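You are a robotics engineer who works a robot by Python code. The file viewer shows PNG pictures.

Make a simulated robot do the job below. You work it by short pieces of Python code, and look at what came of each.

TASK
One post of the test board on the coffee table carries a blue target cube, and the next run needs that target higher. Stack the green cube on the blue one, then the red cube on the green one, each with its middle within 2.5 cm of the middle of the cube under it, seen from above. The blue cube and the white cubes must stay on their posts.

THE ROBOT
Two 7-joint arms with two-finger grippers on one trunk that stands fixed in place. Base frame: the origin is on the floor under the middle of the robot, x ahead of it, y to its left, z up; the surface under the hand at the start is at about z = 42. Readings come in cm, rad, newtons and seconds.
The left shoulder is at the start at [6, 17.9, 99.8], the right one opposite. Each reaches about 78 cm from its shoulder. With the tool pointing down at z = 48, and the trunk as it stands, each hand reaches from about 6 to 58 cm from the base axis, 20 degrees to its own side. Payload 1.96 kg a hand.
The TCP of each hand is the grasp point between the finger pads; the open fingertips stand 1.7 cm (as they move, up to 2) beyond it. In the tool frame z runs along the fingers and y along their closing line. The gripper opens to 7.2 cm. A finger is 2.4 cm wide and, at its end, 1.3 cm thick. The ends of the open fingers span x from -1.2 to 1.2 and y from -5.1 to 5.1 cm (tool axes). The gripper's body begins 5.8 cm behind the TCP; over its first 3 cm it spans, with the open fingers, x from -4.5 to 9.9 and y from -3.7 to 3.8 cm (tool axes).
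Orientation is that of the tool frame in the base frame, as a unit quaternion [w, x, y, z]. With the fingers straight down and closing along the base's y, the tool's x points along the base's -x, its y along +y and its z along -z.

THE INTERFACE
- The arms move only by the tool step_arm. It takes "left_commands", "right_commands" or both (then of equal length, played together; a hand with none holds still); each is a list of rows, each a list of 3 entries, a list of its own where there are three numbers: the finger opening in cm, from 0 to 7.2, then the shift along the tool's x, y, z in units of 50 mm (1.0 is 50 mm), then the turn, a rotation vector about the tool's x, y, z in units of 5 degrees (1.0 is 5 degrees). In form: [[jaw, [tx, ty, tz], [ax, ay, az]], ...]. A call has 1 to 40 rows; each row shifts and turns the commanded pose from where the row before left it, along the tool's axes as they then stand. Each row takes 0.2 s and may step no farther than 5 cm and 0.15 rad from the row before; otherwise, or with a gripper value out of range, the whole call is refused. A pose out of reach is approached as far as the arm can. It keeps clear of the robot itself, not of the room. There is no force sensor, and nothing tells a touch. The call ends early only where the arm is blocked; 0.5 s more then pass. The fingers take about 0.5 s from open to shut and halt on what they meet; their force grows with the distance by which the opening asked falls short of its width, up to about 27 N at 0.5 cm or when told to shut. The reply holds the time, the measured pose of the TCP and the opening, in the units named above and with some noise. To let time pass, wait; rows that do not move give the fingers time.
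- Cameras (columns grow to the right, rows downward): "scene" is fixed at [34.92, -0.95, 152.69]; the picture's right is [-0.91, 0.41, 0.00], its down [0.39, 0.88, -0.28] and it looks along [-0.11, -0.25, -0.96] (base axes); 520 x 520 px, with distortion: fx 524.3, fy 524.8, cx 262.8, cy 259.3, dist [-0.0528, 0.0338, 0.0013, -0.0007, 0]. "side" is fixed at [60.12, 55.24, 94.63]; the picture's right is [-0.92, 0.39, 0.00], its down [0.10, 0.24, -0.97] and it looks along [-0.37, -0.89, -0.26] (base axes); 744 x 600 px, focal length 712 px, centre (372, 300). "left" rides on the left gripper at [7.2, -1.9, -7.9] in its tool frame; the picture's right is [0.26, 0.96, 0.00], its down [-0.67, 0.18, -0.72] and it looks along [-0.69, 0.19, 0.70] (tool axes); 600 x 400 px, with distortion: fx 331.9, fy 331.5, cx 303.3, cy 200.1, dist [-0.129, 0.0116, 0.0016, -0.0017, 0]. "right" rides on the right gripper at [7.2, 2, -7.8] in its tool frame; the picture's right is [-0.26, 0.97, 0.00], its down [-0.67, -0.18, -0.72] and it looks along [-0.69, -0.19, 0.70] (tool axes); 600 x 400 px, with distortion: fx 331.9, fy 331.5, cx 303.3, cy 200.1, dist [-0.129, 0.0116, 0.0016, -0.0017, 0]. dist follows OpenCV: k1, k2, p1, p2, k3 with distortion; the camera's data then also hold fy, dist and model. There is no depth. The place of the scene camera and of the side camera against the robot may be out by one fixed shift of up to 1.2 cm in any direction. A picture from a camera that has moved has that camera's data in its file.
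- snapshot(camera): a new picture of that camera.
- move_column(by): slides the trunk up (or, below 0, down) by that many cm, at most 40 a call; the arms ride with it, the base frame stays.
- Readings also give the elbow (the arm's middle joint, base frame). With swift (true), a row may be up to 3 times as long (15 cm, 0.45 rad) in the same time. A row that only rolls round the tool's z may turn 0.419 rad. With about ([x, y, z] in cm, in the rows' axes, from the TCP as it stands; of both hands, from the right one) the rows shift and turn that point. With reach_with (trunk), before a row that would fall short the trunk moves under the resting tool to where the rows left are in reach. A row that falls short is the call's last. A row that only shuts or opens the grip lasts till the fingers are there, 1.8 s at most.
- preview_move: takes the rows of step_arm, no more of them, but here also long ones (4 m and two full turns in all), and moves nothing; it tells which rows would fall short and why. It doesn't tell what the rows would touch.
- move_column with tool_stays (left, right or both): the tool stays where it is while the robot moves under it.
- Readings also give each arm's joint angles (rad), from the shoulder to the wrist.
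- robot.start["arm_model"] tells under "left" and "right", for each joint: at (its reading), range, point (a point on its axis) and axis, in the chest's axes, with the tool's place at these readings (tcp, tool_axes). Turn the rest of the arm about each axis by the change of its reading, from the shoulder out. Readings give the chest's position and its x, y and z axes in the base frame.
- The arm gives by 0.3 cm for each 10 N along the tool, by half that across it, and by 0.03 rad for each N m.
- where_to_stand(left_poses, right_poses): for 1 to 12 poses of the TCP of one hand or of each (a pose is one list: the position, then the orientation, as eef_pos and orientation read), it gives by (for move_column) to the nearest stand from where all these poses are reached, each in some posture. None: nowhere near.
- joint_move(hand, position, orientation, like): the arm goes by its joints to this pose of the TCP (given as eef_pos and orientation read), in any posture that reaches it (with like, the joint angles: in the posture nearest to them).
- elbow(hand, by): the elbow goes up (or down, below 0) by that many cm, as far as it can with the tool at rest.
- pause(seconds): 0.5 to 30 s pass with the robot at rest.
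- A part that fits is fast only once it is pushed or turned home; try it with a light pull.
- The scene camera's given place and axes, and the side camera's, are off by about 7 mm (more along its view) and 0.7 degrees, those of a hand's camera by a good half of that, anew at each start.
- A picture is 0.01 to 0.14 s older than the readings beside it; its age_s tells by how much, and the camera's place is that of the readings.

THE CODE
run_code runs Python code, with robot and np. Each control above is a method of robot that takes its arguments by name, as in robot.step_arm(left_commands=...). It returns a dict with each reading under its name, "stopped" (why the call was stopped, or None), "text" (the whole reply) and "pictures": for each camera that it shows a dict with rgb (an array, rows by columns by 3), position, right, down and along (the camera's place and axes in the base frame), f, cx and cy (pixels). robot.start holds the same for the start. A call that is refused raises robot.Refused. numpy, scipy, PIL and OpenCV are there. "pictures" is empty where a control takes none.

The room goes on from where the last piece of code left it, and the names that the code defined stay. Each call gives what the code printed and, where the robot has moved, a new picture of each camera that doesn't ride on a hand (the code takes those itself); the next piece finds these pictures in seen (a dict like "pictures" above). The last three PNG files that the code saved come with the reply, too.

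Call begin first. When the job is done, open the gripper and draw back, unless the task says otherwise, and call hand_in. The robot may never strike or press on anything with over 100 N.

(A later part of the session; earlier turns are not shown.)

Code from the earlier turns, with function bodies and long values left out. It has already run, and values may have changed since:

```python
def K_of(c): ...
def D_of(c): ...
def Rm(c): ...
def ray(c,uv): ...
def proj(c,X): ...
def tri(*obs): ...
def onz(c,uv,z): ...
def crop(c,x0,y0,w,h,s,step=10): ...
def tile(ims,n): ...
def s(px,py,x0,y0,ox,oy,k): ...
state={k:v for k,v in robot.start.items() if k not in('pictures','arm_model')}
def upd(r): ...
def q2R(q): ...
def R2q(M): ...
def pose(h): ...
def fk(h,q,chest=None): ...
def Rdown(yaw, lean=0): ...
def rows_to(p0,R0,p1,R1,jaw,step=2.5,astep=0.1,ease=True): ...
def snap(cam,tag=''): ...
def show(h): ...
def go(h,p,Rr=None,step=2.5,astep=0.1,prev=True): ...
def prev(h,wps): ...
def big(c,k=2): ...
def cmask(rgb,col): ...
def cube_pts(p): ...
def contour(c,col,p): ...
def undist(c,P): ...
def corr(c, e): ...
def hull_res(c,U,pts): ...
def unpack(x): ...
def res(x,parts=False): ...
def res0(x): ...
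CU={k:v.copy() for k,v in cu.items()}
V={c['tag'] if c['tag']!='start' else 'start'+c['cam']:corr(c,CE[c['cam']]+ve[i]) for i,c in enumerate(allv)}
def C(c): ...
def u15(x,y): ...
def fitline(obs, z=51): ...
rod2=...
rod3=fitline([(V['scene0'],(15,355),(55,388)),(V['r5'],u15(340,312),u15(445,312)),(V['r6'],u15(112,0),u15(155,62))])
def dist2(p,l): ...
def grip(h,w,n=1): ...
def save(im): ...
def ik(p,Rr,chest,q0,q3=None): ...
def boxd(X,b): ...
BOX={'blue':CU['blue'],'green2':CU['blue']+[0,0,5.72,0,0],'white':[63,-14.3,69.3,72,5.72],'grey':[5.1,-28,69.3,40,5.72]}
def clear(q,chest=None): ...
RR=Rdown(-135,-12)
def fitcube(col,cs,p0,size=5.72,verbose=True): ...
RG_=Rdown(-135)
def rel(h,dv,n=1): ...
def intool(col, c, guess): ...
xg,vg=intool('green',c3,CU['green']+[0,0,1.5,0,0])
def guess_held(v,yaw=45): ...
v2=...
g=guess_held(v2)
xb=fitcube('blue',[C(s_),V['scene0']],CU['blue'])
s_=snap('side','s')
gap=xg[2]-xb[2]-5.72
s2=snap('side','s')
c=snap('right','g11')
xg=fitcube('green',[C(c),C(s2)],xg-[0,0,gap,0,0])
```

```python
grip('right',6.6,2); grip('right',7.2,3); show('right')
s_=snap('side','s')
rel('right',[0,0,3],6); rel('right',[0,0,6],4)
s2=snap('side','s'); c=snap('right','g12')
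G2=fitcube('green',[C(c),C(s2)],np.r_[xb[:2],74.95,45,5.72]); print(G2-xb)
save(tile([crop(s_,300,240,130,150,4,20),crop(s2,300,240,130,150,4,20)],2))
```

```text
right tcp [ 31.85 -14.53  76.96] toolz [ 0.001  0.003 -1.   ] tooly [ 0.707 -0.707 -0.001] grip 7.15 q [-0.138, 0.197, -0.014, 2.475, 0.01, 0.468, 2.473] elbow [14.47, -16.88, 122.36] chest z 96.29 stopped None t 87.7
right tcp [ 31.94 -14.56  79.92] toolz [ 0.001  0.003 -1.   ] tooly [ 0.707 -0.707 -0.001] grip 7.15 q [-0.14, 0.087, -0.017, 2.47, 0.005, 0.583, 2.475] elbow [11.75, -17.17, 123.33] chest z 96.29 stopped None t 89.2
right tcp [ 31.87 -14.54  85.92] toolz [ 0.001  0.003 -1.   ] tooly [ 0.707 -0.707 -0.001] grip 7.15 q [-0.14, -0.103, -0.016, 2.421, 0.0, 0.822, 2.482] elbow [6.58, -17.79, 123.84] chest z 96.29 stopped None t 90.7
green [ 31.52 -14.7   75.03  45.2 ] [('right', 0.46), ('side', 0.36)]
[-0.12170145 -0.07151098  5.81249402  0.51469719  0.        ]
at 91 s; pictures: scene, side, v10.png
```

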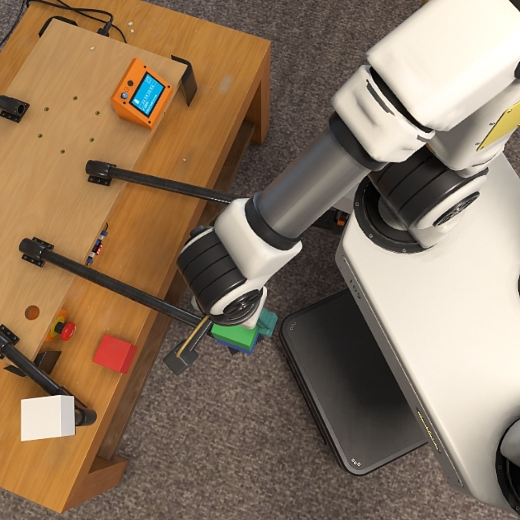

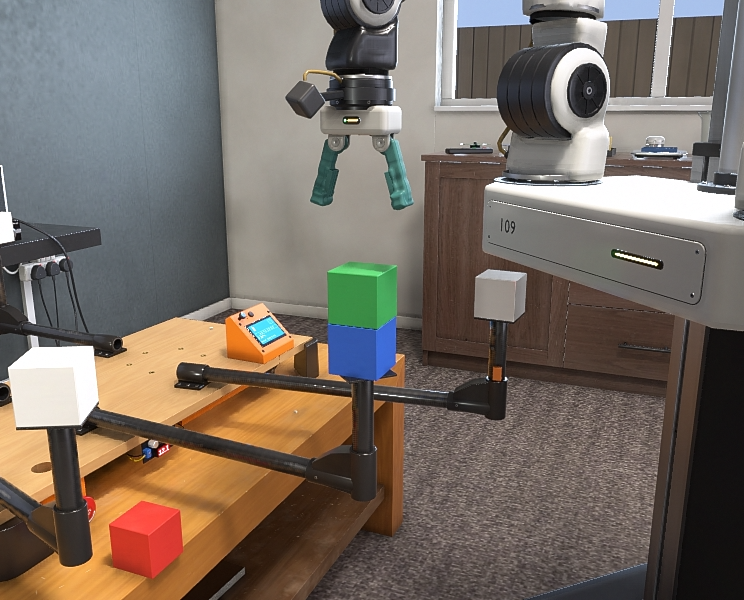

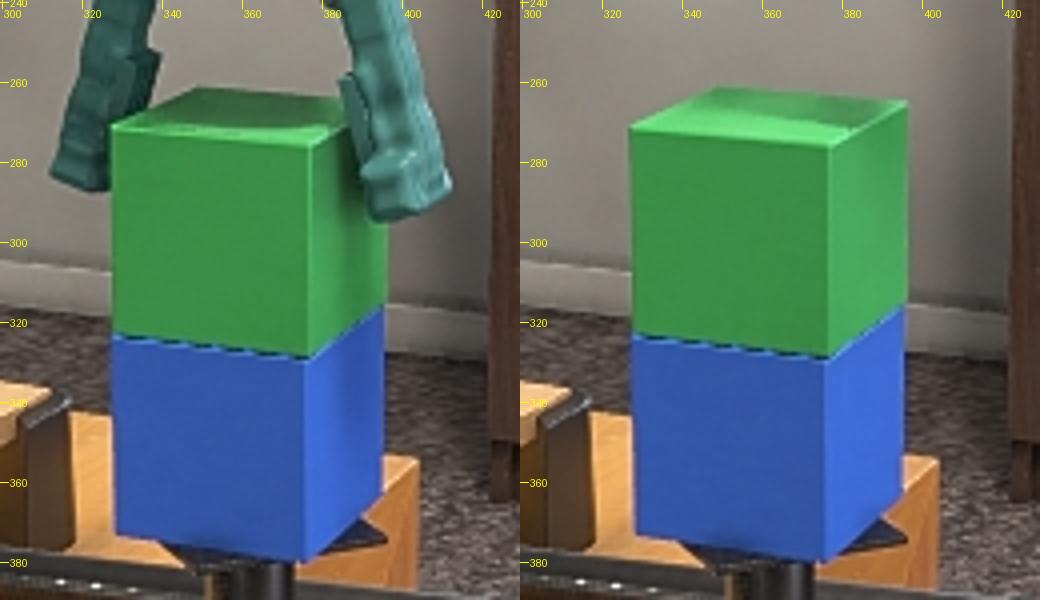

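```python
BOX['green2']=G2.copy()
go('right',(38,-26,85),RG_,step=2)
go('right',(50,-29,72.5),RR,step=2); print(clear(state['right_joint angles']))
pr=np.array([55.66,-23.92,47.25])
go('right',pr-RR[:,2]*13,RR,step=2); print(clear(state['right_joint angles']))
if state['right_joint angles'][2]>-0.1:
    go('right',pr-RR[:,2]*7,RR,step=1.2); print(clear(state['right_joint angles']))
c=snap('right','r11'); x=fitcube('red',[C(c)],CU['red']); p,Rt=pose('right'); print('red in tool',(Rt.T@(x[:3]-p)).round(2))
```

```text
right tcp [ 37.76 -26.12  84.97] toolz [-0.001 -0.007 -1.   ] tooly [ 0.706 -0.708  0.004] grip 7.15 q [0.058, 0.152, -0.202, 2.164, 0.033, 0.827, 2.077] elbow [13.52, -18.83, 122.59] chest z 96.29 stopped None t 93.0
   err [-0.24 -0.12 -0.03] [-0.41  0.08 -0.08]
right tcp [ 50.23 -28.77  72.52] toolz [ 0.144  0.15  -0.978] tooly [ 0.708 -0.706 -0.004] grip 7.15 q [0.321, 0.775, 0.0, 1.691, 0.335, 0.611, 1.765] elbow [26.18, -24.84, 113.29] chest z 96.35 stopped None t 95.8
   err [0.23 0.23 0.02] [0.18 0.15 0.06]
({'blue': 21.2, 'green2': 20.3, 'white': 18.0, 'grey': 25.0}, array([ 26.3, -24.5, 113.3]))
right tcp [ 53.77 -26.05  60.03] toolz [ 0.146  0.147 -0.978] tooly [ 0.709 -0.705 -0.   ] grip 7.15 q [0.246, 1.192, 0.01, 1.381, 0.372, 0.485, 1.789] elbow [31.54, -24.07, 102.91] chest z 96.36 stopped None t 98.2
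   err [ 0.02 -0.22  0.06] [-0.04  0.04  0.19]
({'blue': 20.8, 'green2': 17.6, 'white': 12.6, 'grey': 25.0}, array([ 31.7, -24.2, 103.2]))
right tcp [ 54.71 -24.87  54.16] toolz [ 0.148  0.148 -0.978] tooly [ 0.709 -0.705  0.001] grip 7.15 q [0.209, 1.41, 0.003, 1.168, 0.384, 0.475, 1.808] elbow [32.44, -23.45, 97.33] chest z 96.35 stopped None t 100.3
   err [0.08 0.08 0.06] [ 0.01 -0.06  0.18]
({'blue': 17.4, 'green2': 14.2, 'white': 12.0, 'grey': 25.0}, array([ 32.7, -23.4,  97.3]))
red [ 55.44 -24.09  45.18  45.35] [('right', 0.14)]
red in tool [-0.83 -0.04  9.  ]
at 100 s; pictures: scene, side
```

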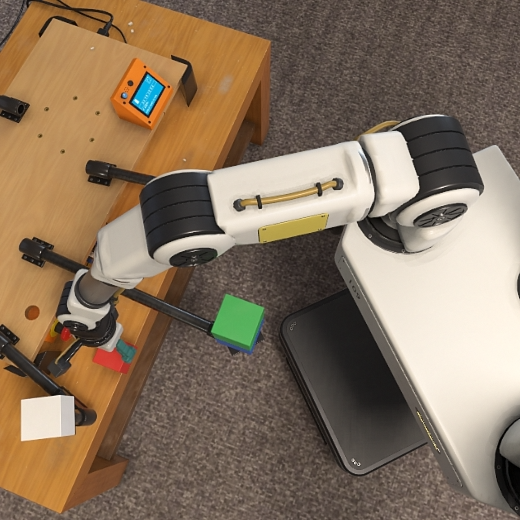

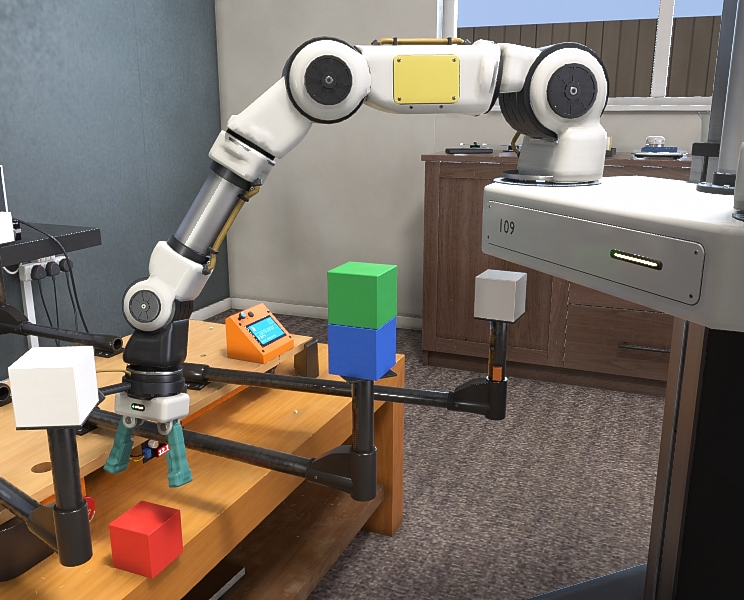

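```python
ok=True
for dd in(3.5,1.5,0):
    go('right',pr-RR[:,2]*dd,RR,step=0.7); cl=clear(state['right_joint angles']); print(cl)
    c=snap('right','r12'); x=fitcube('red',[C(c)],CU['red']); p,Rt=pose('right'); v=Rt.T@(x[:3]-p); print('red in tool',v.round(2))
    if state['chest position'][2]<94.5 or cl[0]['green2']<8 or abs(v[1])>0.3: ok=False; break
s_=snap('side','s')
save(tile([big(c,1.5),crop(s_,70,430,150,150,4,20)],2))
```

```text
right tcp [ 55.25 -24.26  50.77] toolz [ 0.151  0.146 -0.978] tooly [ 0.702 -0.713  0.002] grip 7.15 q [0.192, 1.55, -0.009, 1.007, 0.391, 0.494, 1.834] elbow [32.63, -23.16, 93.35] chest z 96.35 stopped None t 102.3
   err [0.1  0.17 0.1 ] [-0.01 -0.16 -0.45]
({'blue': 15.3, 'green2': 12.0, 'white': 12.2, 'grey': 24.8}, array([ 32.6, -23. ,  93.5]))
red [ 55.43 -24.06  45.22  45.28] [('right', 0.18)]
red in tool [-0.9  -0.03  5.48]
right tcp [ 55.31 -24.3   48.57] toolz [ 0.147  0.145 -0.979] tooly [ 0.709 -0.705  0.002] grip 7.15 q [0.185, 1.649, -0.017, 0.881, 0.387, 0.524, 1.841] elbow [32.39, -22.85, 90.82] chest z 96.36 stopped None t 103.8
   err [-0.13 -0.16 -0.15] [-0.14  0.    0.18]
({'blue': 13.8, 'green2': 10.4, 'white': 12.4, 'grey': 24.4}, array([ 32.3, -22.8,  90.9]))
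red [ 55.45 -24.19  45.14  45.31] [('right', 0.21)]
red in tool [-0.53  0.02  3.4 ]
right tcp [ 55.77 -23.85  47.14] toolz [ 0.147  0.145 -0.979] tooly [ 0.709 -0.705  0.002] grip 7.15 q [0.171, 1.731, -0.031, 0.763, 0.386, 0.557, 1.869] elbow [31.73, -22.76, 88.28] chest z 96.35 stopped None t 105.2
   err [ 0.11  0.07 -0.11] [-0.14  0.    0.18]
({'blue': 12.4, 'green2': 8.8, 'white': 12.2, 'grey': 23.9}, array([ 31.8, -22.3,  88.7]))
red [ 55.5  -24.27  45.13  45.21] [('right', 0.28)]
red in tool [-0.89  0.1   1.86]
at 105 s; pictures: scene, side, v11.png
```

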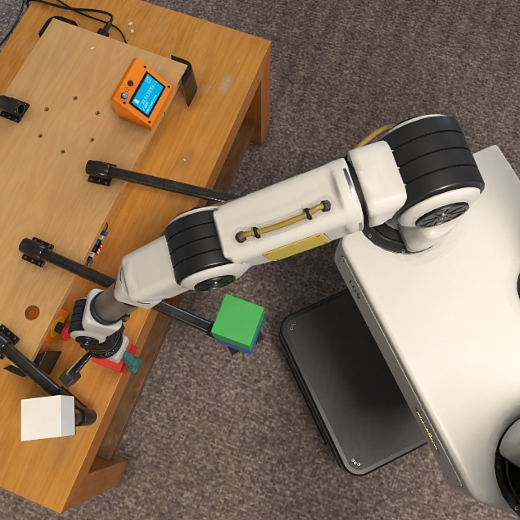

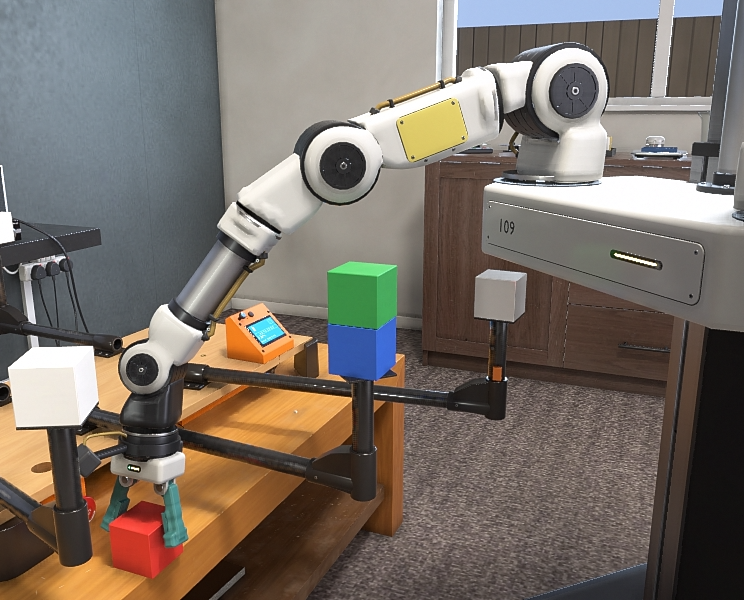

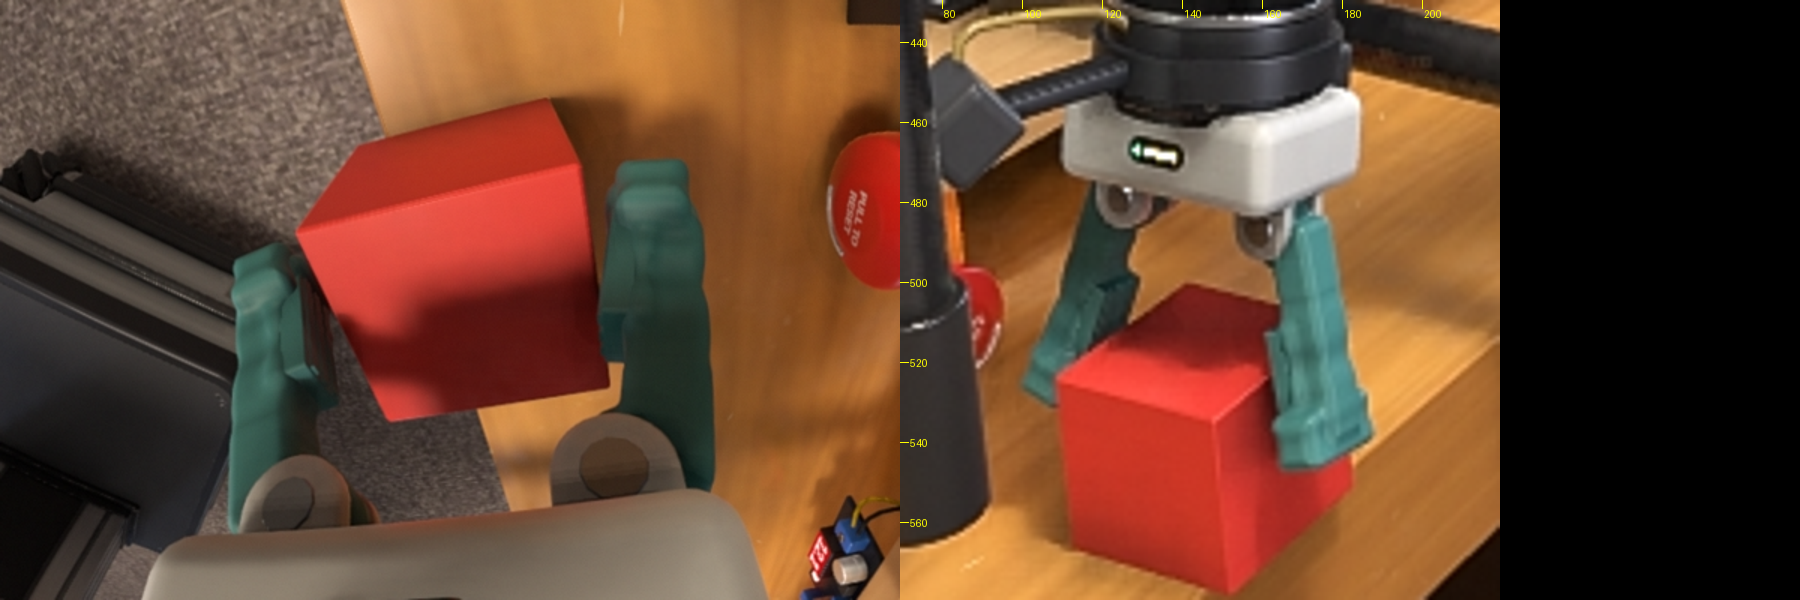

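```python
grip('right',6.6,1); grip('right',4.5,1); grip('right',4.5,2); show('right')
c=snap('right','r13'); intool('red',c,x)
rel('right',[0,0,1.5],4)
c2=snap('right','r14'); xr,vr=intool('red',c2,x+[0,0,1.5,0,0])
upd(robot.pause(seconds=3)); c3=snap('right','r15'); xr,vr=intool('red',c3,x+[0,0,1.5,0,0]); show('right')
s_=snap('side','s')
save(tile([big(c,1.5),big(c3,1.5),crop(s_,70,430,150,150,4,20)],2))
```

```text
right tcp [ 55.73 -23.85  47.12] toolz [ 0.146  0.151 -0.978] tooly [ 0.71  -0.705 -0.003] grip 6.34 q [0.176, 1.733, -0.024, 0.764, 0.387, 0.557, 1.862] elbow [31.64, -22.59, 88.69] chest z 96.36 stopped None t 107.1
red world [ 55.31 -23.96  45.28] rot [ 0.3 -0.1 -0.2] in tool [-0.75 -0.22  1.72] res 0.23
right tcp [ 55.64 -24.02  48.75] toolz [ 0.147  0.154 -0.977] tooly [ 0.71  -0.704 -0.004] grip 6.34 q [0.18, 1.653, -0.017, 0.866, 0.391, 0.534, 1.847] elbow [32.05, -22.81, 90.9] chest z 96.36 stopped None t 108.3
red world [ 54.53 -25.23  45.25] rot [-0.2 -0.1  0.6] in tool [-2.34  0.08  3.07] res 0.33
red world [ 54.44 -25.13  45.24] rot [-0.  -0.2  1.7] in tool [-2.46 -0.09  3.03] res 0.36
right tcp [ 55.75 -23.96  48.73] toolz [ 0.147  0.154 -0.977] tooly [ 0.71  -0.704 -0.004] grip 5.85 q [0.178, 1.656, -0.019, 0.859, 0.391, 0.539, 1.85] elbow [32.38, -22.38, 90.53] chest z 96.36 stopped None t 111.4
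at 111 s; pictures: scene, side, v12.png
```

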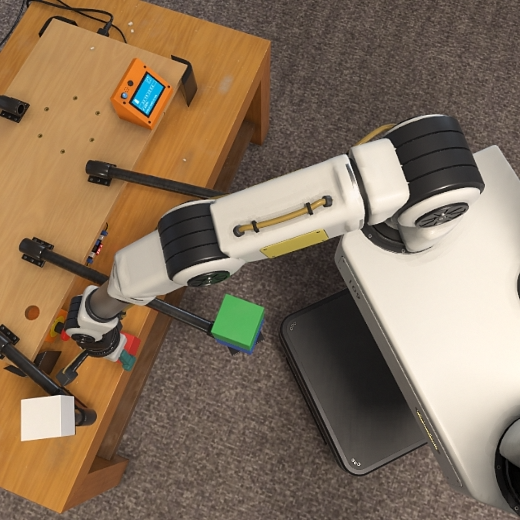

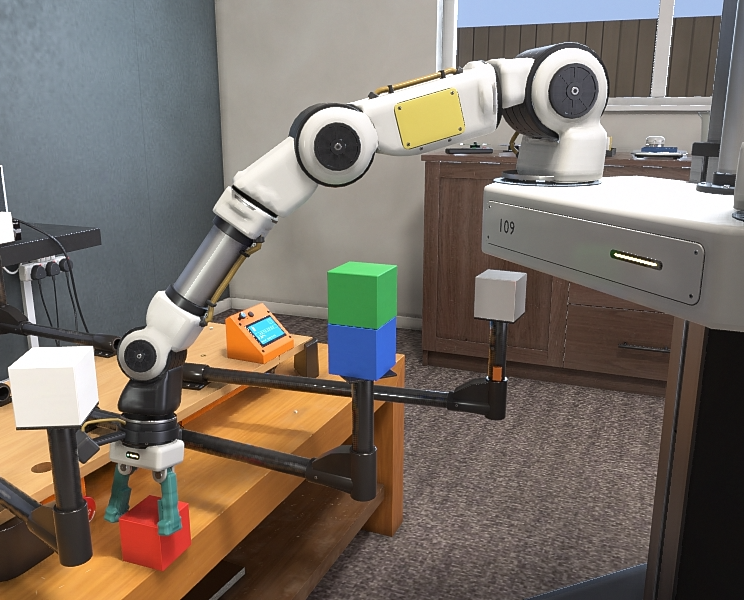

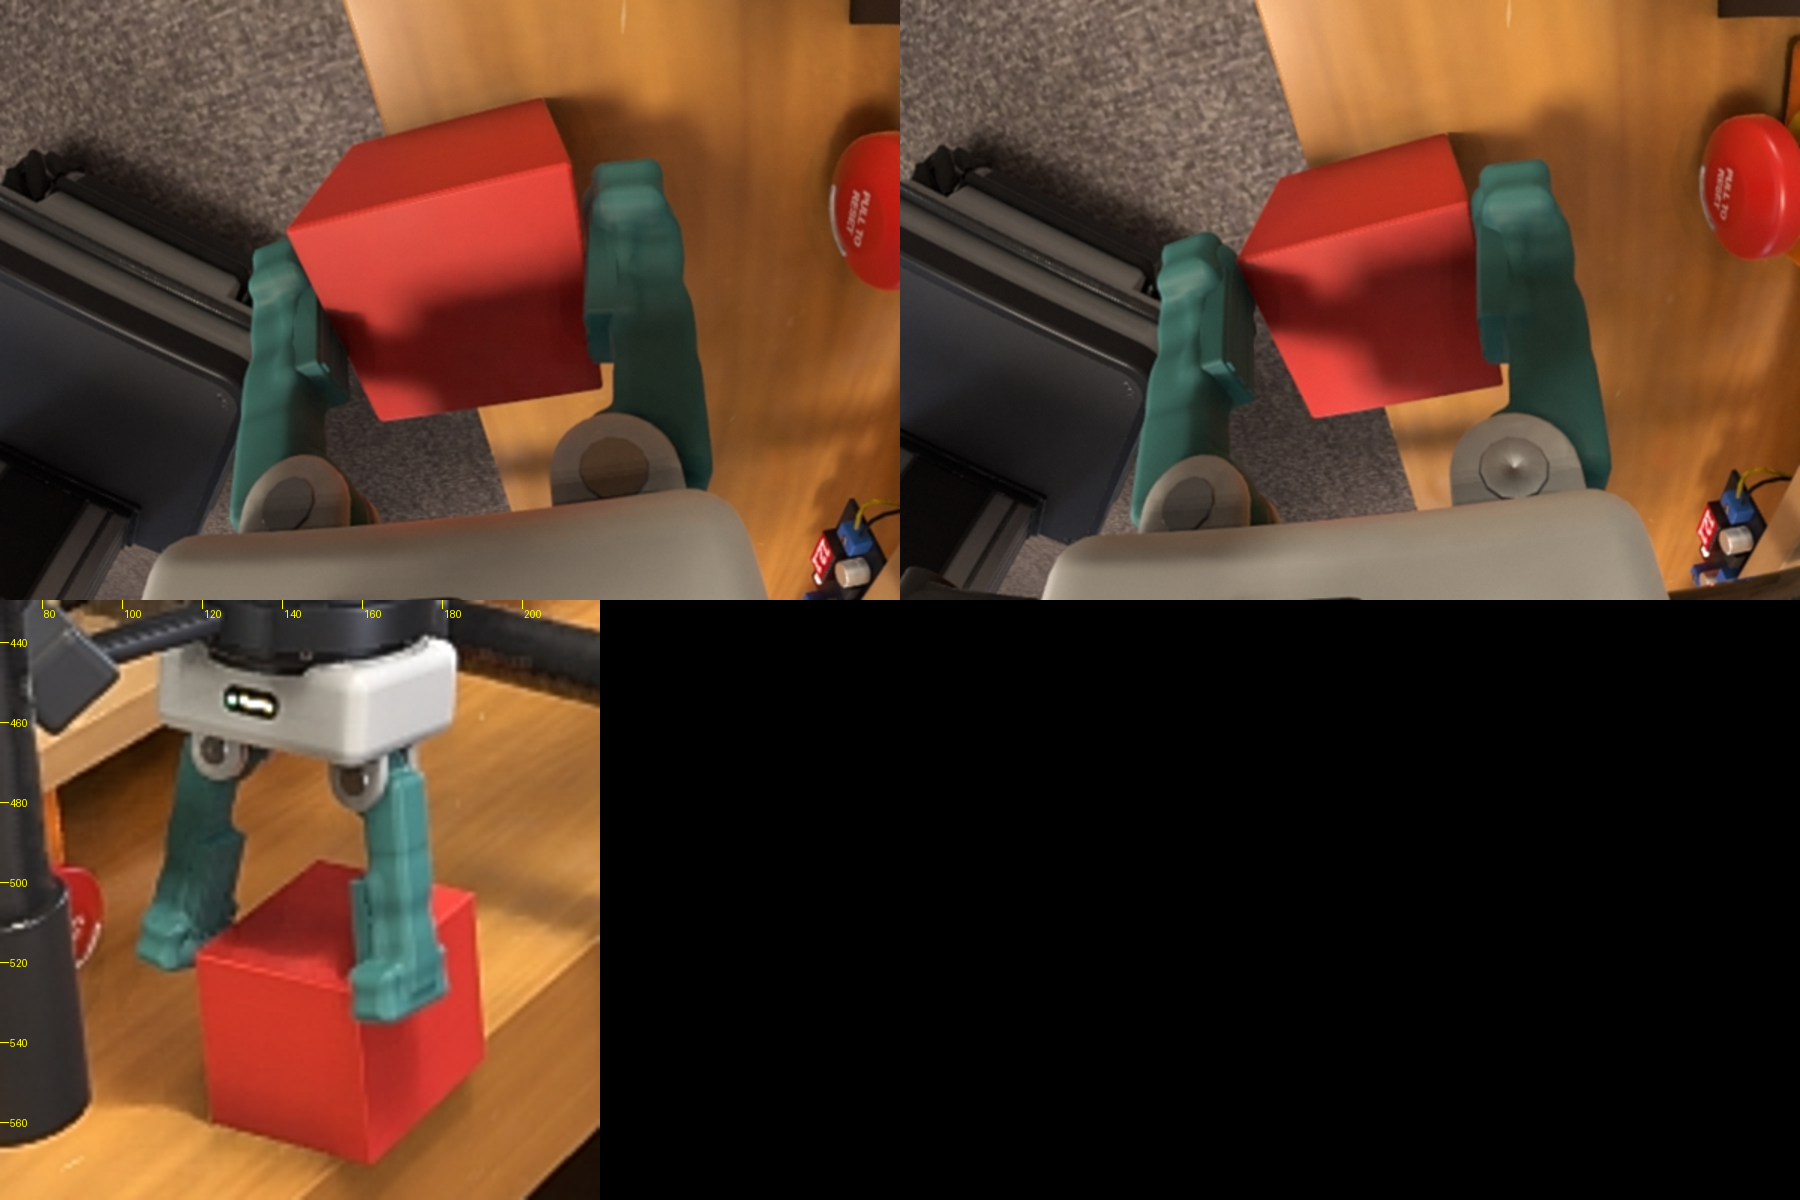

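```python
grip('right',6.6,1); grip('right',7.2,3)
p,Rt=pose('right'); go('right',p-RR[:,2]*7,RR,step=1.0)
c=snap('right','r16'); s_=snap('side','s'); RED=fitcube('red',[C(c),C(s_)],np.array([54.44,-25.13,45.2,46,5.72]))
for cz in(96.35,95.3,94.8,94.3,93.8):
    ch=[0.08,-0.1,cz]
    q,e=ik(np.r_[RED[:2],47.3],Rdown(RED[3]-180),ch,np.array([.1,1.7,0,.7,0,.6,2.2]),0)
    print(cz,'e',round(e,2),q.round(2),*clear(q,ch),'chest gap',round(81.66-(99.85-cz)-72.15,1))
print('rod2',dist2(RED,rod2),'rod3',dist2(RED,rod3))
save(big(c,1.5))
```

```text
right tcp [ 54.68 -24.9   55.49] toolz [ 0.148  0.149 -0.978] tooly [ 0.702 -0.712 -0.002] grip 7.15 q [0.225, 1.354, 0.019, 1.222, 0.358, 0.476, 1.829] elbow [32.74, -23.73, 98.54] chest z 96.2 stopped None t 115.4
   err [ 0.06  0.07 -0.12] [ 0.16  0.03 -0.42]
red [ 54.37 -25.22  45.14  46.85] [('right', 0.33), ('side', 0.19)]
96.35 e 0.0 [ 0.15  1.79 -0.    0.63  0.    0.73  2.17] {'blue': 11.4, 'green2': 7.6, 'white': 10.4, 'grey': 23.4} [ 31.3 -21.7  87.2] chest gap 6.0
95.3 e 0.0 [ 0.15  1.73 -0.    0.71  0.    0.7   2.17] {'blue': 11.9, 'green2': 8.2, 'white': 10.4, 'grey': 23.0} [ 31.8 -21.8  87.8] chest gap 5.0
94.8 e 0.0 [ 0.15  1.7  -0.    0.75  0.    0.69  2.17] {'blue': 12.0, 'green2': 8.4, 'white': 10.4, 'grey': 22.7} [ 32.  -21.8  88. ] chest gap 4.5
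94.3 e 0.0 [ 0.15  1.67 -0.    0.78  0.    0.69  2.17] {'blue': 12.2, 'green2': 8.5, 'white': 10.4, 'grey': 22.4} [ 32.1 -21.8  88.2] chest gap 4.0
93.8 e 0.0 [ 0.15  1.65 -0.    0.81  0.    0.68  2.17] {'blue': 12.3, 'green2': 8.7, 'white': 10.4, 'grey': 22.0} [ 32.3 -21.8  88.3] chest gap 3.5
rod2 (-10.06, 131.3) rod3 (12.31, 119.1)
at 115 s; pictures: scene, side, v13.png
```

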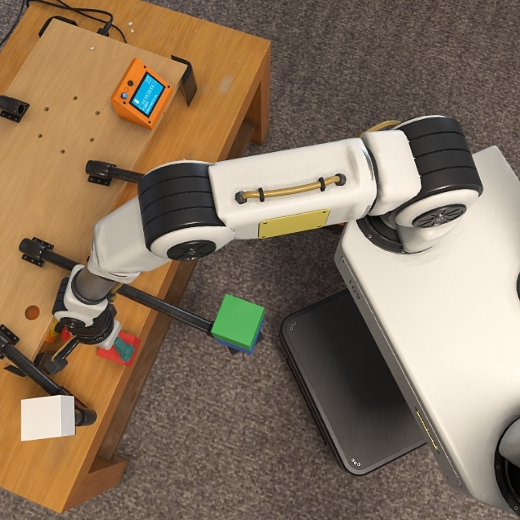

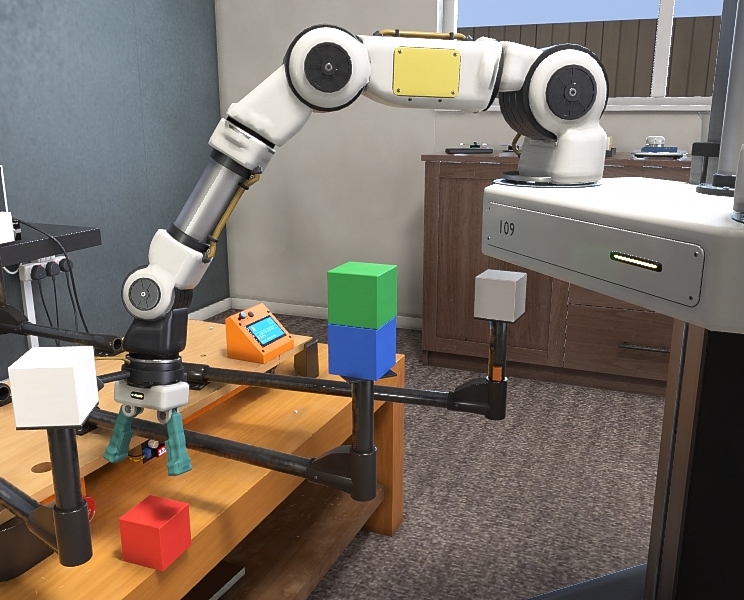

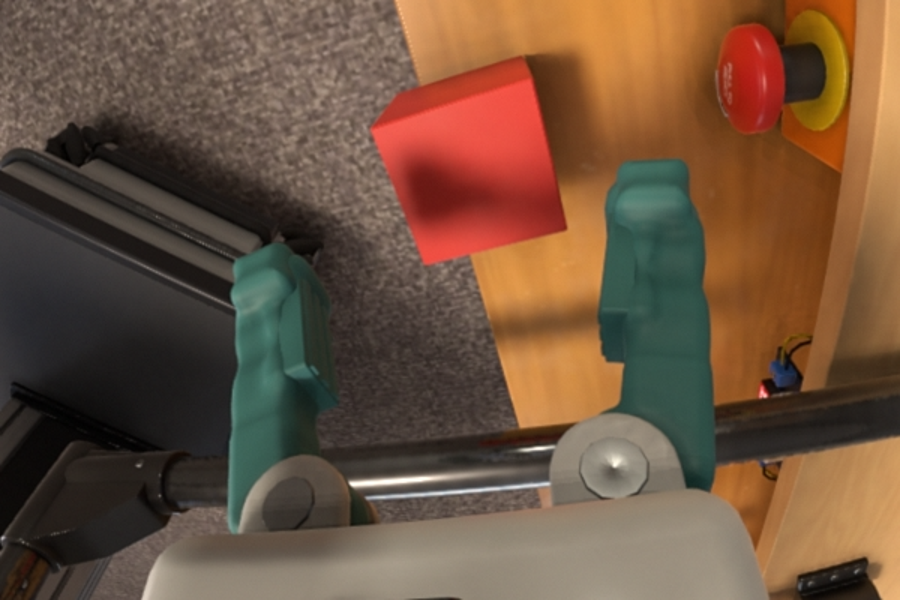

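```python
p,Rt=pose('right'); go('right',p-RR[:,2]*10,RR,step=2)
go('right',(47,-30,69),RR,step=2)
RV=Rdown(RED[3]-90)
go('right',(47,-30,69),RV,astep=0.12)
upd(robot.move_column(by=float(94.7-state['chest position'][2]))); show('right')
go('right',np.r_[RED[:2],60],RV,step=1.5); print(clear(state['right_joint angles']))
go('right',np.r_[RED[:2],54],RV,step=1.2); print(clear(state['right_joint angles']))
c=snap('right','r17'); x=fitcube('red',[C(c)],RED); p,Rt=pose('right'); print('red in tool',(Rt.T@(x[:3]-p)).round(2))
print(robot.preview_move(right_commands=[[7.2,[0,0,0.2],[0,0,0]]]*7)['text'])
save(big(c,1.5))
```

```text
right tcp [ 53.32 -26.52  65.4 ] toolz [ 0.15   0.148 -0.978] tooly [ 0.708 -0.706  0.001] grip 7.15 q [0.255, 1.021, 0.002, 1.501, 0.36, 0.539, 1.799] elbow [30.02, -24.22, 107.34] chest z 96.2 stopped None t 117.3
   err [ 0.11 -0.15  0.13] [ 0.06 -0.16  0.07]
right tcp [ 47.07 -29.98  69.03] toolz [ 0.136  0.145 -0.98 ] tooly [ 0.708 -0.706 -0.006] grip 7.15 q [0.384, 0.803, 0.019, 1.791, 0.368, 0.497, 1.663] elbow [26.5, -26.1, 112.56] chest z 96.2 stopped None t 119.4
   err [0.07 0.02 0.03] [-0.14  0.63  0.07]
right tcp [ 46.97 -29.81  68.95] toolz [ 0.001  0.002 -1.   ] tooly [0.683 0.731 0.002] grip 7.15 q [0.44, 0.841, 0.187, 1.723, -0.246, 0.599, 0.641] elbow [26.65, -26.8, 111.7] chest z 96.31 stopped None t 123.3
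   err [-0.03  0.19 -0.05] [ 0.11 -0.04  0.08]
right tcp [ 46.97 -29.9   67.42] toolz [ 0.001  0.002 -1.   ] tooly [0.684 0.729 0.002] grip 7.15 q [0.452, 0.843, 0.202, 1.721, -0.264, 0.604, 0.654] elbow [26.53, -26.99, 110.11] chest z 94.65 stopped None t 124.2
right tcp [ 54.4  -25.07  59.89] toolz [-0.002  0.001 -1.   ] tooly [ 0.684  0.729 -0.001] grip 7.15 q [0.265, 1.216, 0.173, 1.258, -0.257, 0.688, 0.747] elbow [31.72, -24.16, 100.99] chest z 94.65 stopped None t 126.8
   err [ 0.03  0.15 -0.11] [ 0.04  0.11 -0.02]
({'blue': 20.5, 'green2': 17.0, 'white': 10.4, 'grey': 23.4}, array([ 31.7, -24.1, 100.9]))
right tcp [ 54.35 -25.22  54.09] toolz [ 0.001  0.002 -1.   ] tooly [0.684 0.729 0.002] grip 7.15 q [0.25, 1.403, 0.157, 1.103, -0.255, 0.651, 0.733] elbow [32.42, -23.83, 95.88] chest z 94.65 stopped None t 128.7
   err [-0.02 -0.    0.09] [ 0.11 -0.04 -0.02]
({'blue': 17.3, 'green2': 14.0, 'white': 10.5, 'grey': 23.4}, array([ 32.5, -23.9,  95.9]))
red [ 54.35 -25.19  45.18  46.9 ] [('right', 0.18)]
red in tool [0.01 0.   8.91]
every row is in reach
at 129 s; pictures: scene, side, v14.png
```

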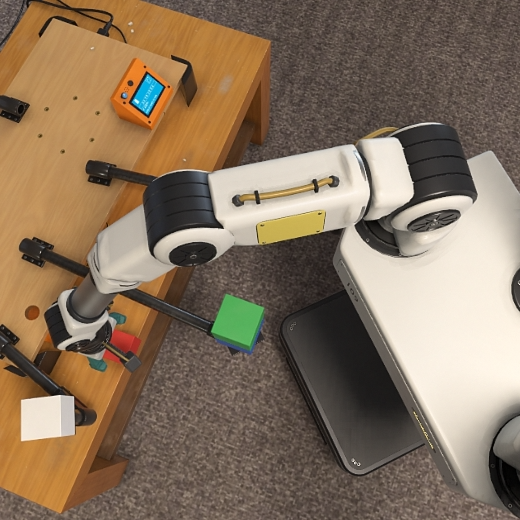

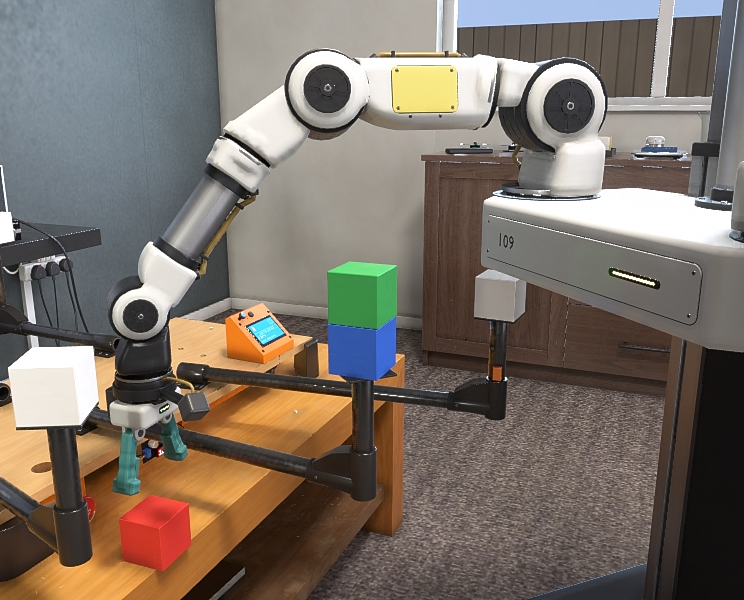

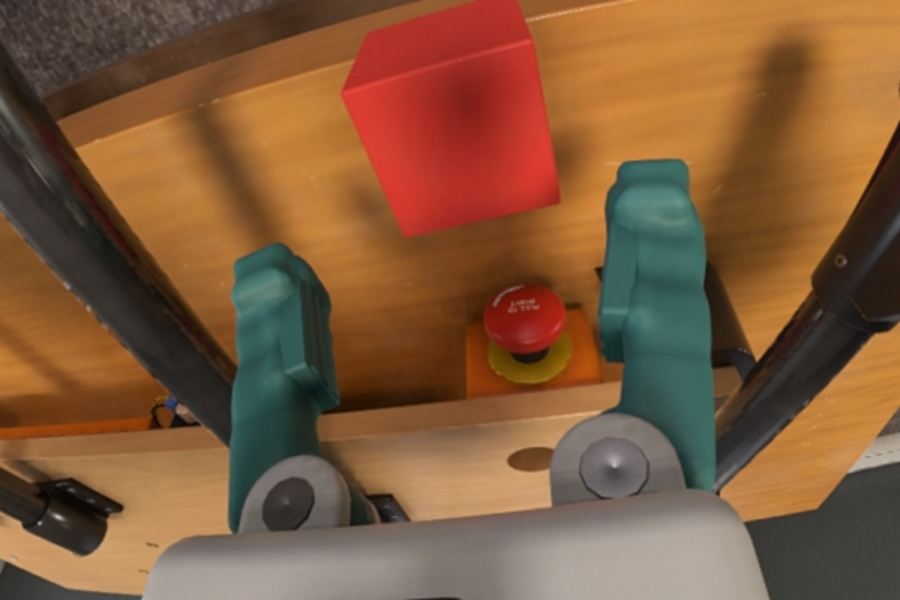

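```python
for zz in(50.5,48.6,47.3):
    go('right',np.r_[54.36,-25.2,zz],RV,step=0.7); cl=clear(state['right_joint angles']); print(cl)
    c=snap('right','r18'); x=fitcube('red',[C(c)],RED); p,Rt=pose('right'); v=Rt.T@(x[:3]-p); print('red in tool',v.round(2))
    if state['chest position'][2]<93.8 or cl[0]['green2']<7.8 or abs(v[1])>0.3: print('halt'); break
s_=snap('side','s')
save(tile([big(c,1.5),crop(s_,70,430,150,150,4,20)],2))
```

```text
right tcp [ 54.34 -25.34  50.66] toolz [ 0.007 -0.005 -1.   ] tooly [0.682 0.732 0.001] grip 7.15 q [0.237, 1.532, 0.15, 0.97, -0.253, 0.646, 0.723] elbow [32.58, -23.57, 92.4] chest z 94.65 stopped None t 131.0
   err [-0.02 -0.14  0.16] [-0.28 -0.38  0.19]
({'blue': 15.2, 'green2': 11.8, 'white': 10.5, 'grey': 23.2}, array([ 32.5, -23.6,  92.4]))
red [ 54.39 -25.08  45.15  46.87] [('right', 0.19)]
red in tool [0.18 0.22 5.51]
right tcp [ 54.46 -25.07  48.63] toolz [-0.003 -0.001 -1.   ] tooly [ 0.683  0.731 -0.003] grip 7.15 q [0.227, 1.627, 0.154, 0.855, -0.246, 0.675, 0.712] elbow [32.4, -23.25, 89.84] chest z 94.65 stopped None t 132.6
   err [0.1  0.13 0.03] [-0.06  0.15  0.08]
({'blue': 13.5, 'green2': 10.1, 'white': 10.3, 'grey': 22.9}, array([ 32.2, -23.3,  89.8]))
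red [ 54.31 -25.08  45.17  46.77] [('right', 0.18)]
red in tool [ 0.09 -0.1   3.46]
right tcp [ 54.24 -25.18  47.17] toolz [-0.003 -0.001 -1.   ] tooly [ 0.683  0.731 -0.003] grip 7.15 q [0.225, 1.688, 0.155, 0.782, -0.244, 0.688, 0.7] elbow [32.12, -23.25, 88.45] chest z 94.65 stopped None t 134.1
   err [-0.12  0.02 -0.13] [-0.06  0.15  0.08]
({'blue': 12.5, 'green2': 9.0, 'white': 10.4, 'grey': 22.6}, array([ 31.9, -23.1,  88.2]))
red [ 54.38 -25.15  45.09  47.  ] [('right', 0.18)]
red in tool [-0.09  0.13  2.08]
at 134 s; pictures: scene, side, v15.png
```

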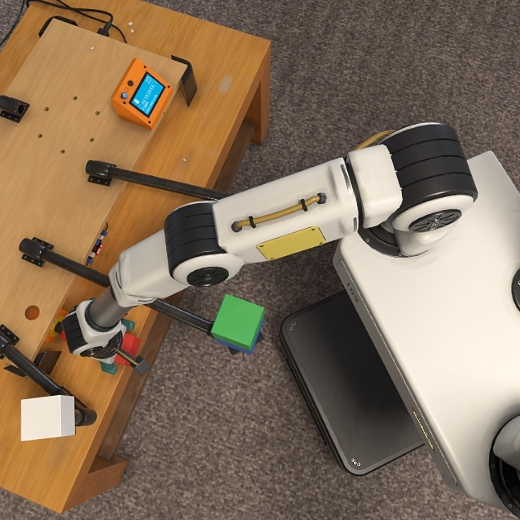

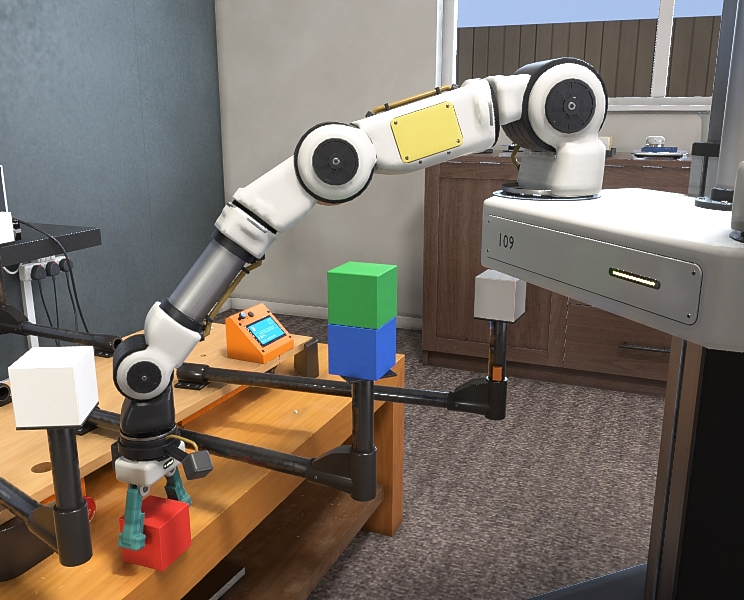

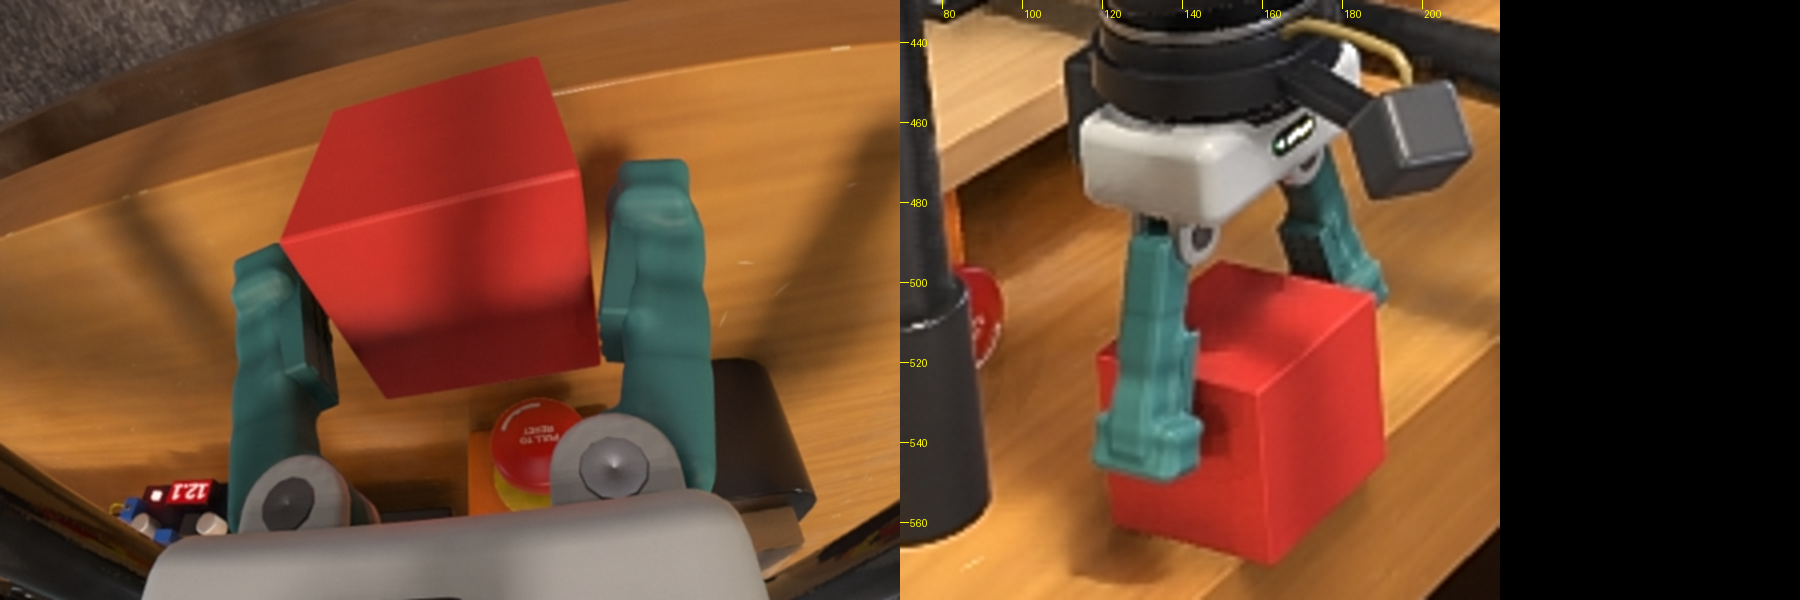

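```python
grip('right',6.6,1); grip('right',4.5,1); grip('right',4.5,3); show('right')
c=snap('right','r19'); intool('red',c,x)
rel('right',[0,0,0.8],4)
c2=snap('right','r20'); xr,vr=intool('red',c2,x+[0,0,.8,0,0])
upd(robot.pause(seconds=6)); c3=snap('right','r21'); xr,vr=intool('red',c3,x+[0,0,.8,0,0]); show('right')
def pixdiff(a,b,col):
    ma,mb=cmask(a['rgb'],col)[30:275,180:410],cmask(b['rgb'],col)[30:275,180:410]; return int((ma^mb).sum()),int(ma.sum())
print(pixdiff(c,c2,'red'),pixdiff(c2,c3,'red'))
cref=c3
s_=snap('side','s')
save(tile([big(c,1.5),big(c3,1.5)],2))
```

```text
right tcp [ 54.22 -25.18  47.18] toolz [-0.003  0.01  -1.   ] tooly [0.689 0.724 0.005] grip 6.26 q [0.23, 1.686, 0.159, 0.784, -0.239, 0.686, 0.7] elbow [31.84, -23.23, 88.35] chest z 94.65 stopped None t 136.8
red world [ 54.36 -25.12  45.16] rot [ 0.2  0.1 -0.3] in tool [-0.07  0.13  2.03] res 0.18
right tcp [ 54.34 -25.35  48.02] toolz [-0.001  0.009 -1.   ] tooly [0.689 0.725 0.006] grip 6.26 q [0.234, 1.649, 0.157, 0.827, -0.239, 0.679, 0.703] elbow [32.06, -23.32, 88.9] chest z 94.65 stopped None t 137.9
red world [ 54.5  -25.28  46.11] rot [ 0.2  0.1 -0.4] in tool [-0.08  0.15  1.91] res 0.21
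red world [ 54.47 -25.28  46.08] rot [ 0.3  0.1 -0.4] in tool [-0.08  0.15  1.9 ] res 0.23
right tcp [ 54.31 -25.35  47.98] toolz [-0.003  0.01  -1.   ] tooly [0.689 0.725 0.005] grip 6.26 q [0.234, 1.651, 0.159, 0.826, -0.239, 0.681, 0.702] elbow [32.06, -23.32, 88.9] chest z 94.65 stopped None t 143.9
(715, 34757) (226, 35280)
at 144 s; pictures: scene, side, v16.png
```

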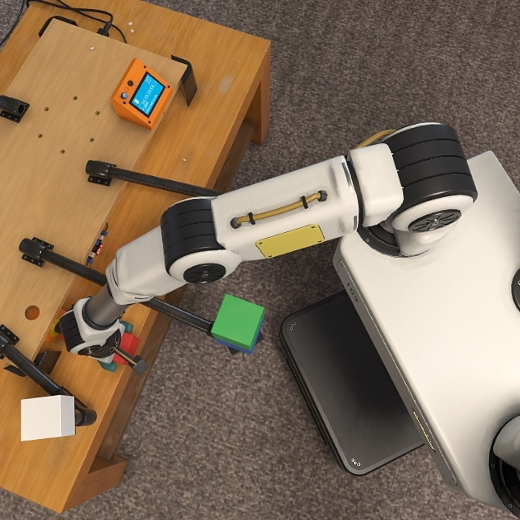

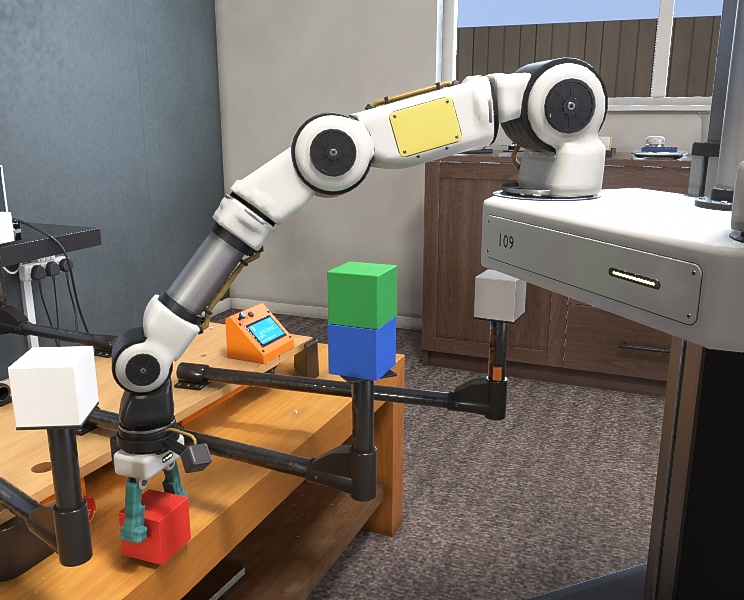

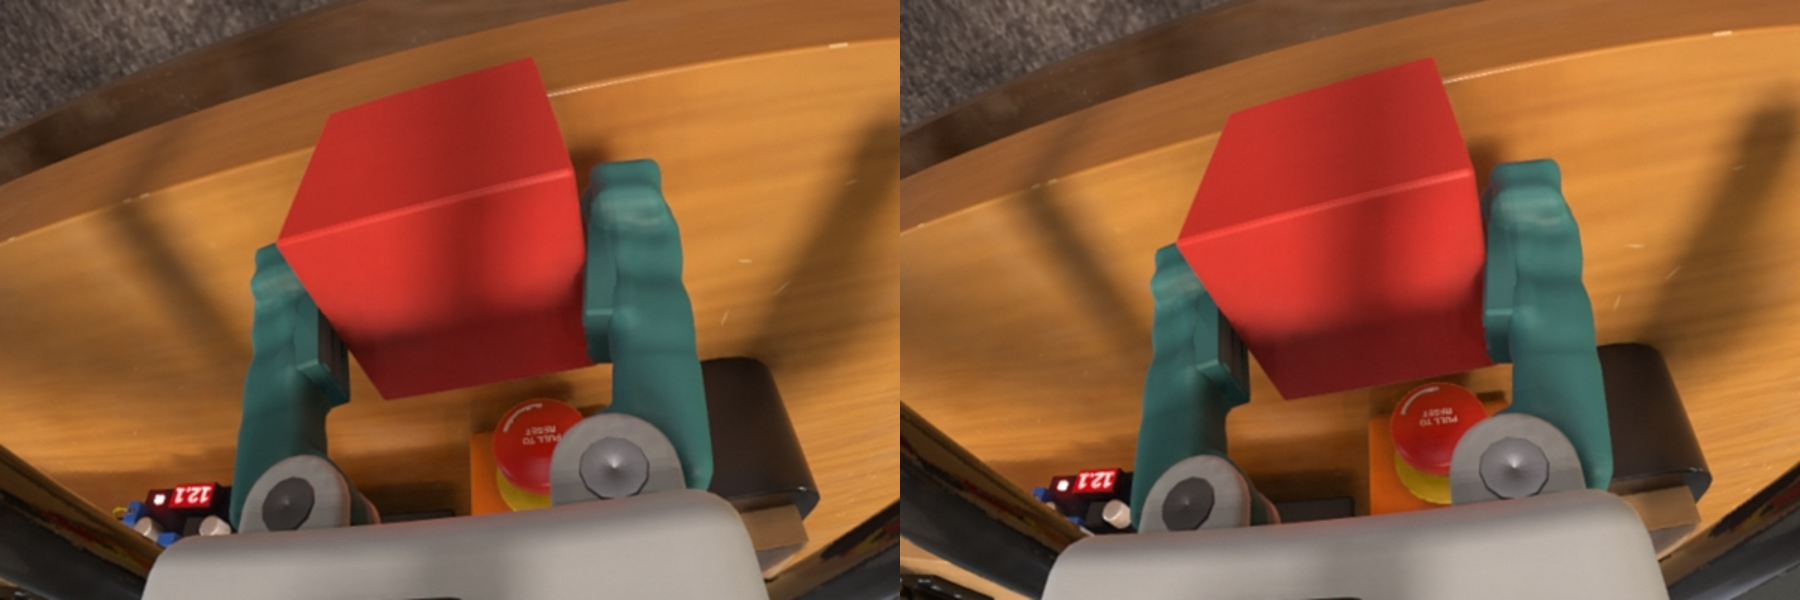

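```python
def chk():
    c=snap('right','held'); xr,v=intool('red',c,guess_held(vr,46)); print('   pixdiff',pixdiff(cref,c,'red'),'grip',state['right_grip_width']); return abs(state['right_grip_width']-6.26)<0.06 and np.linalg.norm(v-vr)<0.4
go('right',(54.3,-25.4,61),RV,step=1.0); ok=chk()
if ok:
    go('right',(45,-35,68),RV,step=1.2); ok=chk()
if ok:
    upd(robot.move_column(by=float(99.8-state['chest position'][2]))); show('right'); ok=chk()
RP=Rdown(-45)
if ok:
    go('right',(39,-38,87),RP,step=1.2); ok=chk()
print(ok)
tgt=np.r_[31.6,-14.66,G2[2]+5.72]-RP@vr; print(tgt)
r=prev('right',[(tgt+[0,0,4.2],RP),(tgt,RP)])
```

```text
right tcp [ 54.35 -25.32  61.07] toolz [ 0.003 -0.01  -1.   ] tooly [ 0.68   0.734 -0.005] grip 6.26 q [0.26, 1.18, 0.168, 1.286, -0.257, 0.691, 0.749] elbow [31.39, -24.11, 102.01] chest z 94.65 stopped None t 147.6
   err [0.05 0.08 0.07] [-0.55 -0.15  0.34]
red world [ 54.37 -25.26  59.04] rot [-0.9  0.   1.3] in tool [0.05 0.07 2.03] res 0.16
   pixdiff (1097, 35298) grip 6.26
right tcp [ 44.89 -35.06  67.92] toolz [ 0.001 -0.003 -1.   ] tooly [ 0.683  0.731 -0.001] grip 6.26 q [0.567, 0.824, 0.183, 1.735, -0.241, 0.602, 0.51] elbow [24.88, -29.25, 110.82] chest z 94.65 stopped None t 151.1
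   err [-0.11 -0.06 -0.08] [-0.15 -0.06  0.08]
red world [ 44.98 -35.04  65.88] rot [-0.2 -0.   1.1] in tool [-0.05  0.08  2.04] res 0.23
   pixdiff (1127, 35298) grip 6.26
right tcp [ 44.91 -34.9   72.91] toolz [ 0.    -0.004 -1.   ] tooly [ 0.683  0.731 -0.003] grip 6.26 q [0.588, 0.826, 0.211, 1.737, -0.276, 0.606, 0.536] elbow [24.69, -29.48, 115.75] chest z 99.79 stopped None t 152.4
red world [ 44.92 -35.01  70.95] rot [-0.4 -0.   1.2] in tool [-0.08 -0.06  1.96] res 0.18
   pixdiff (1082, 35298) grip 6.26
right tcp [ 38.97 -38.11  86.99] toolz [-0.003  0.008 -1.   ] tooly [0.707 0.707 0.003] grip 6.26 q [0.796, 0.377, 0.276, 1.92, -0.124, 0.864, 0.33] elbow [16.07, -26.56, 123.8] chest z 99.8 stopped None t 156.1
   err [-0.03 -0.11 -0.01] [ 0.45  0.19 -0.03]
red world [ 39.08 -38.13  85.04] rot [ 0.3  0.1 -0.9] in tool [-0.11  0.06  1.95] res 0.21
   pixdiff (970, 35298) grip 6.26
True
[ 31.43480311 -14.70995549  82.64875468]
7 every row is in reach
at 156 s; pictures: scene, side
```

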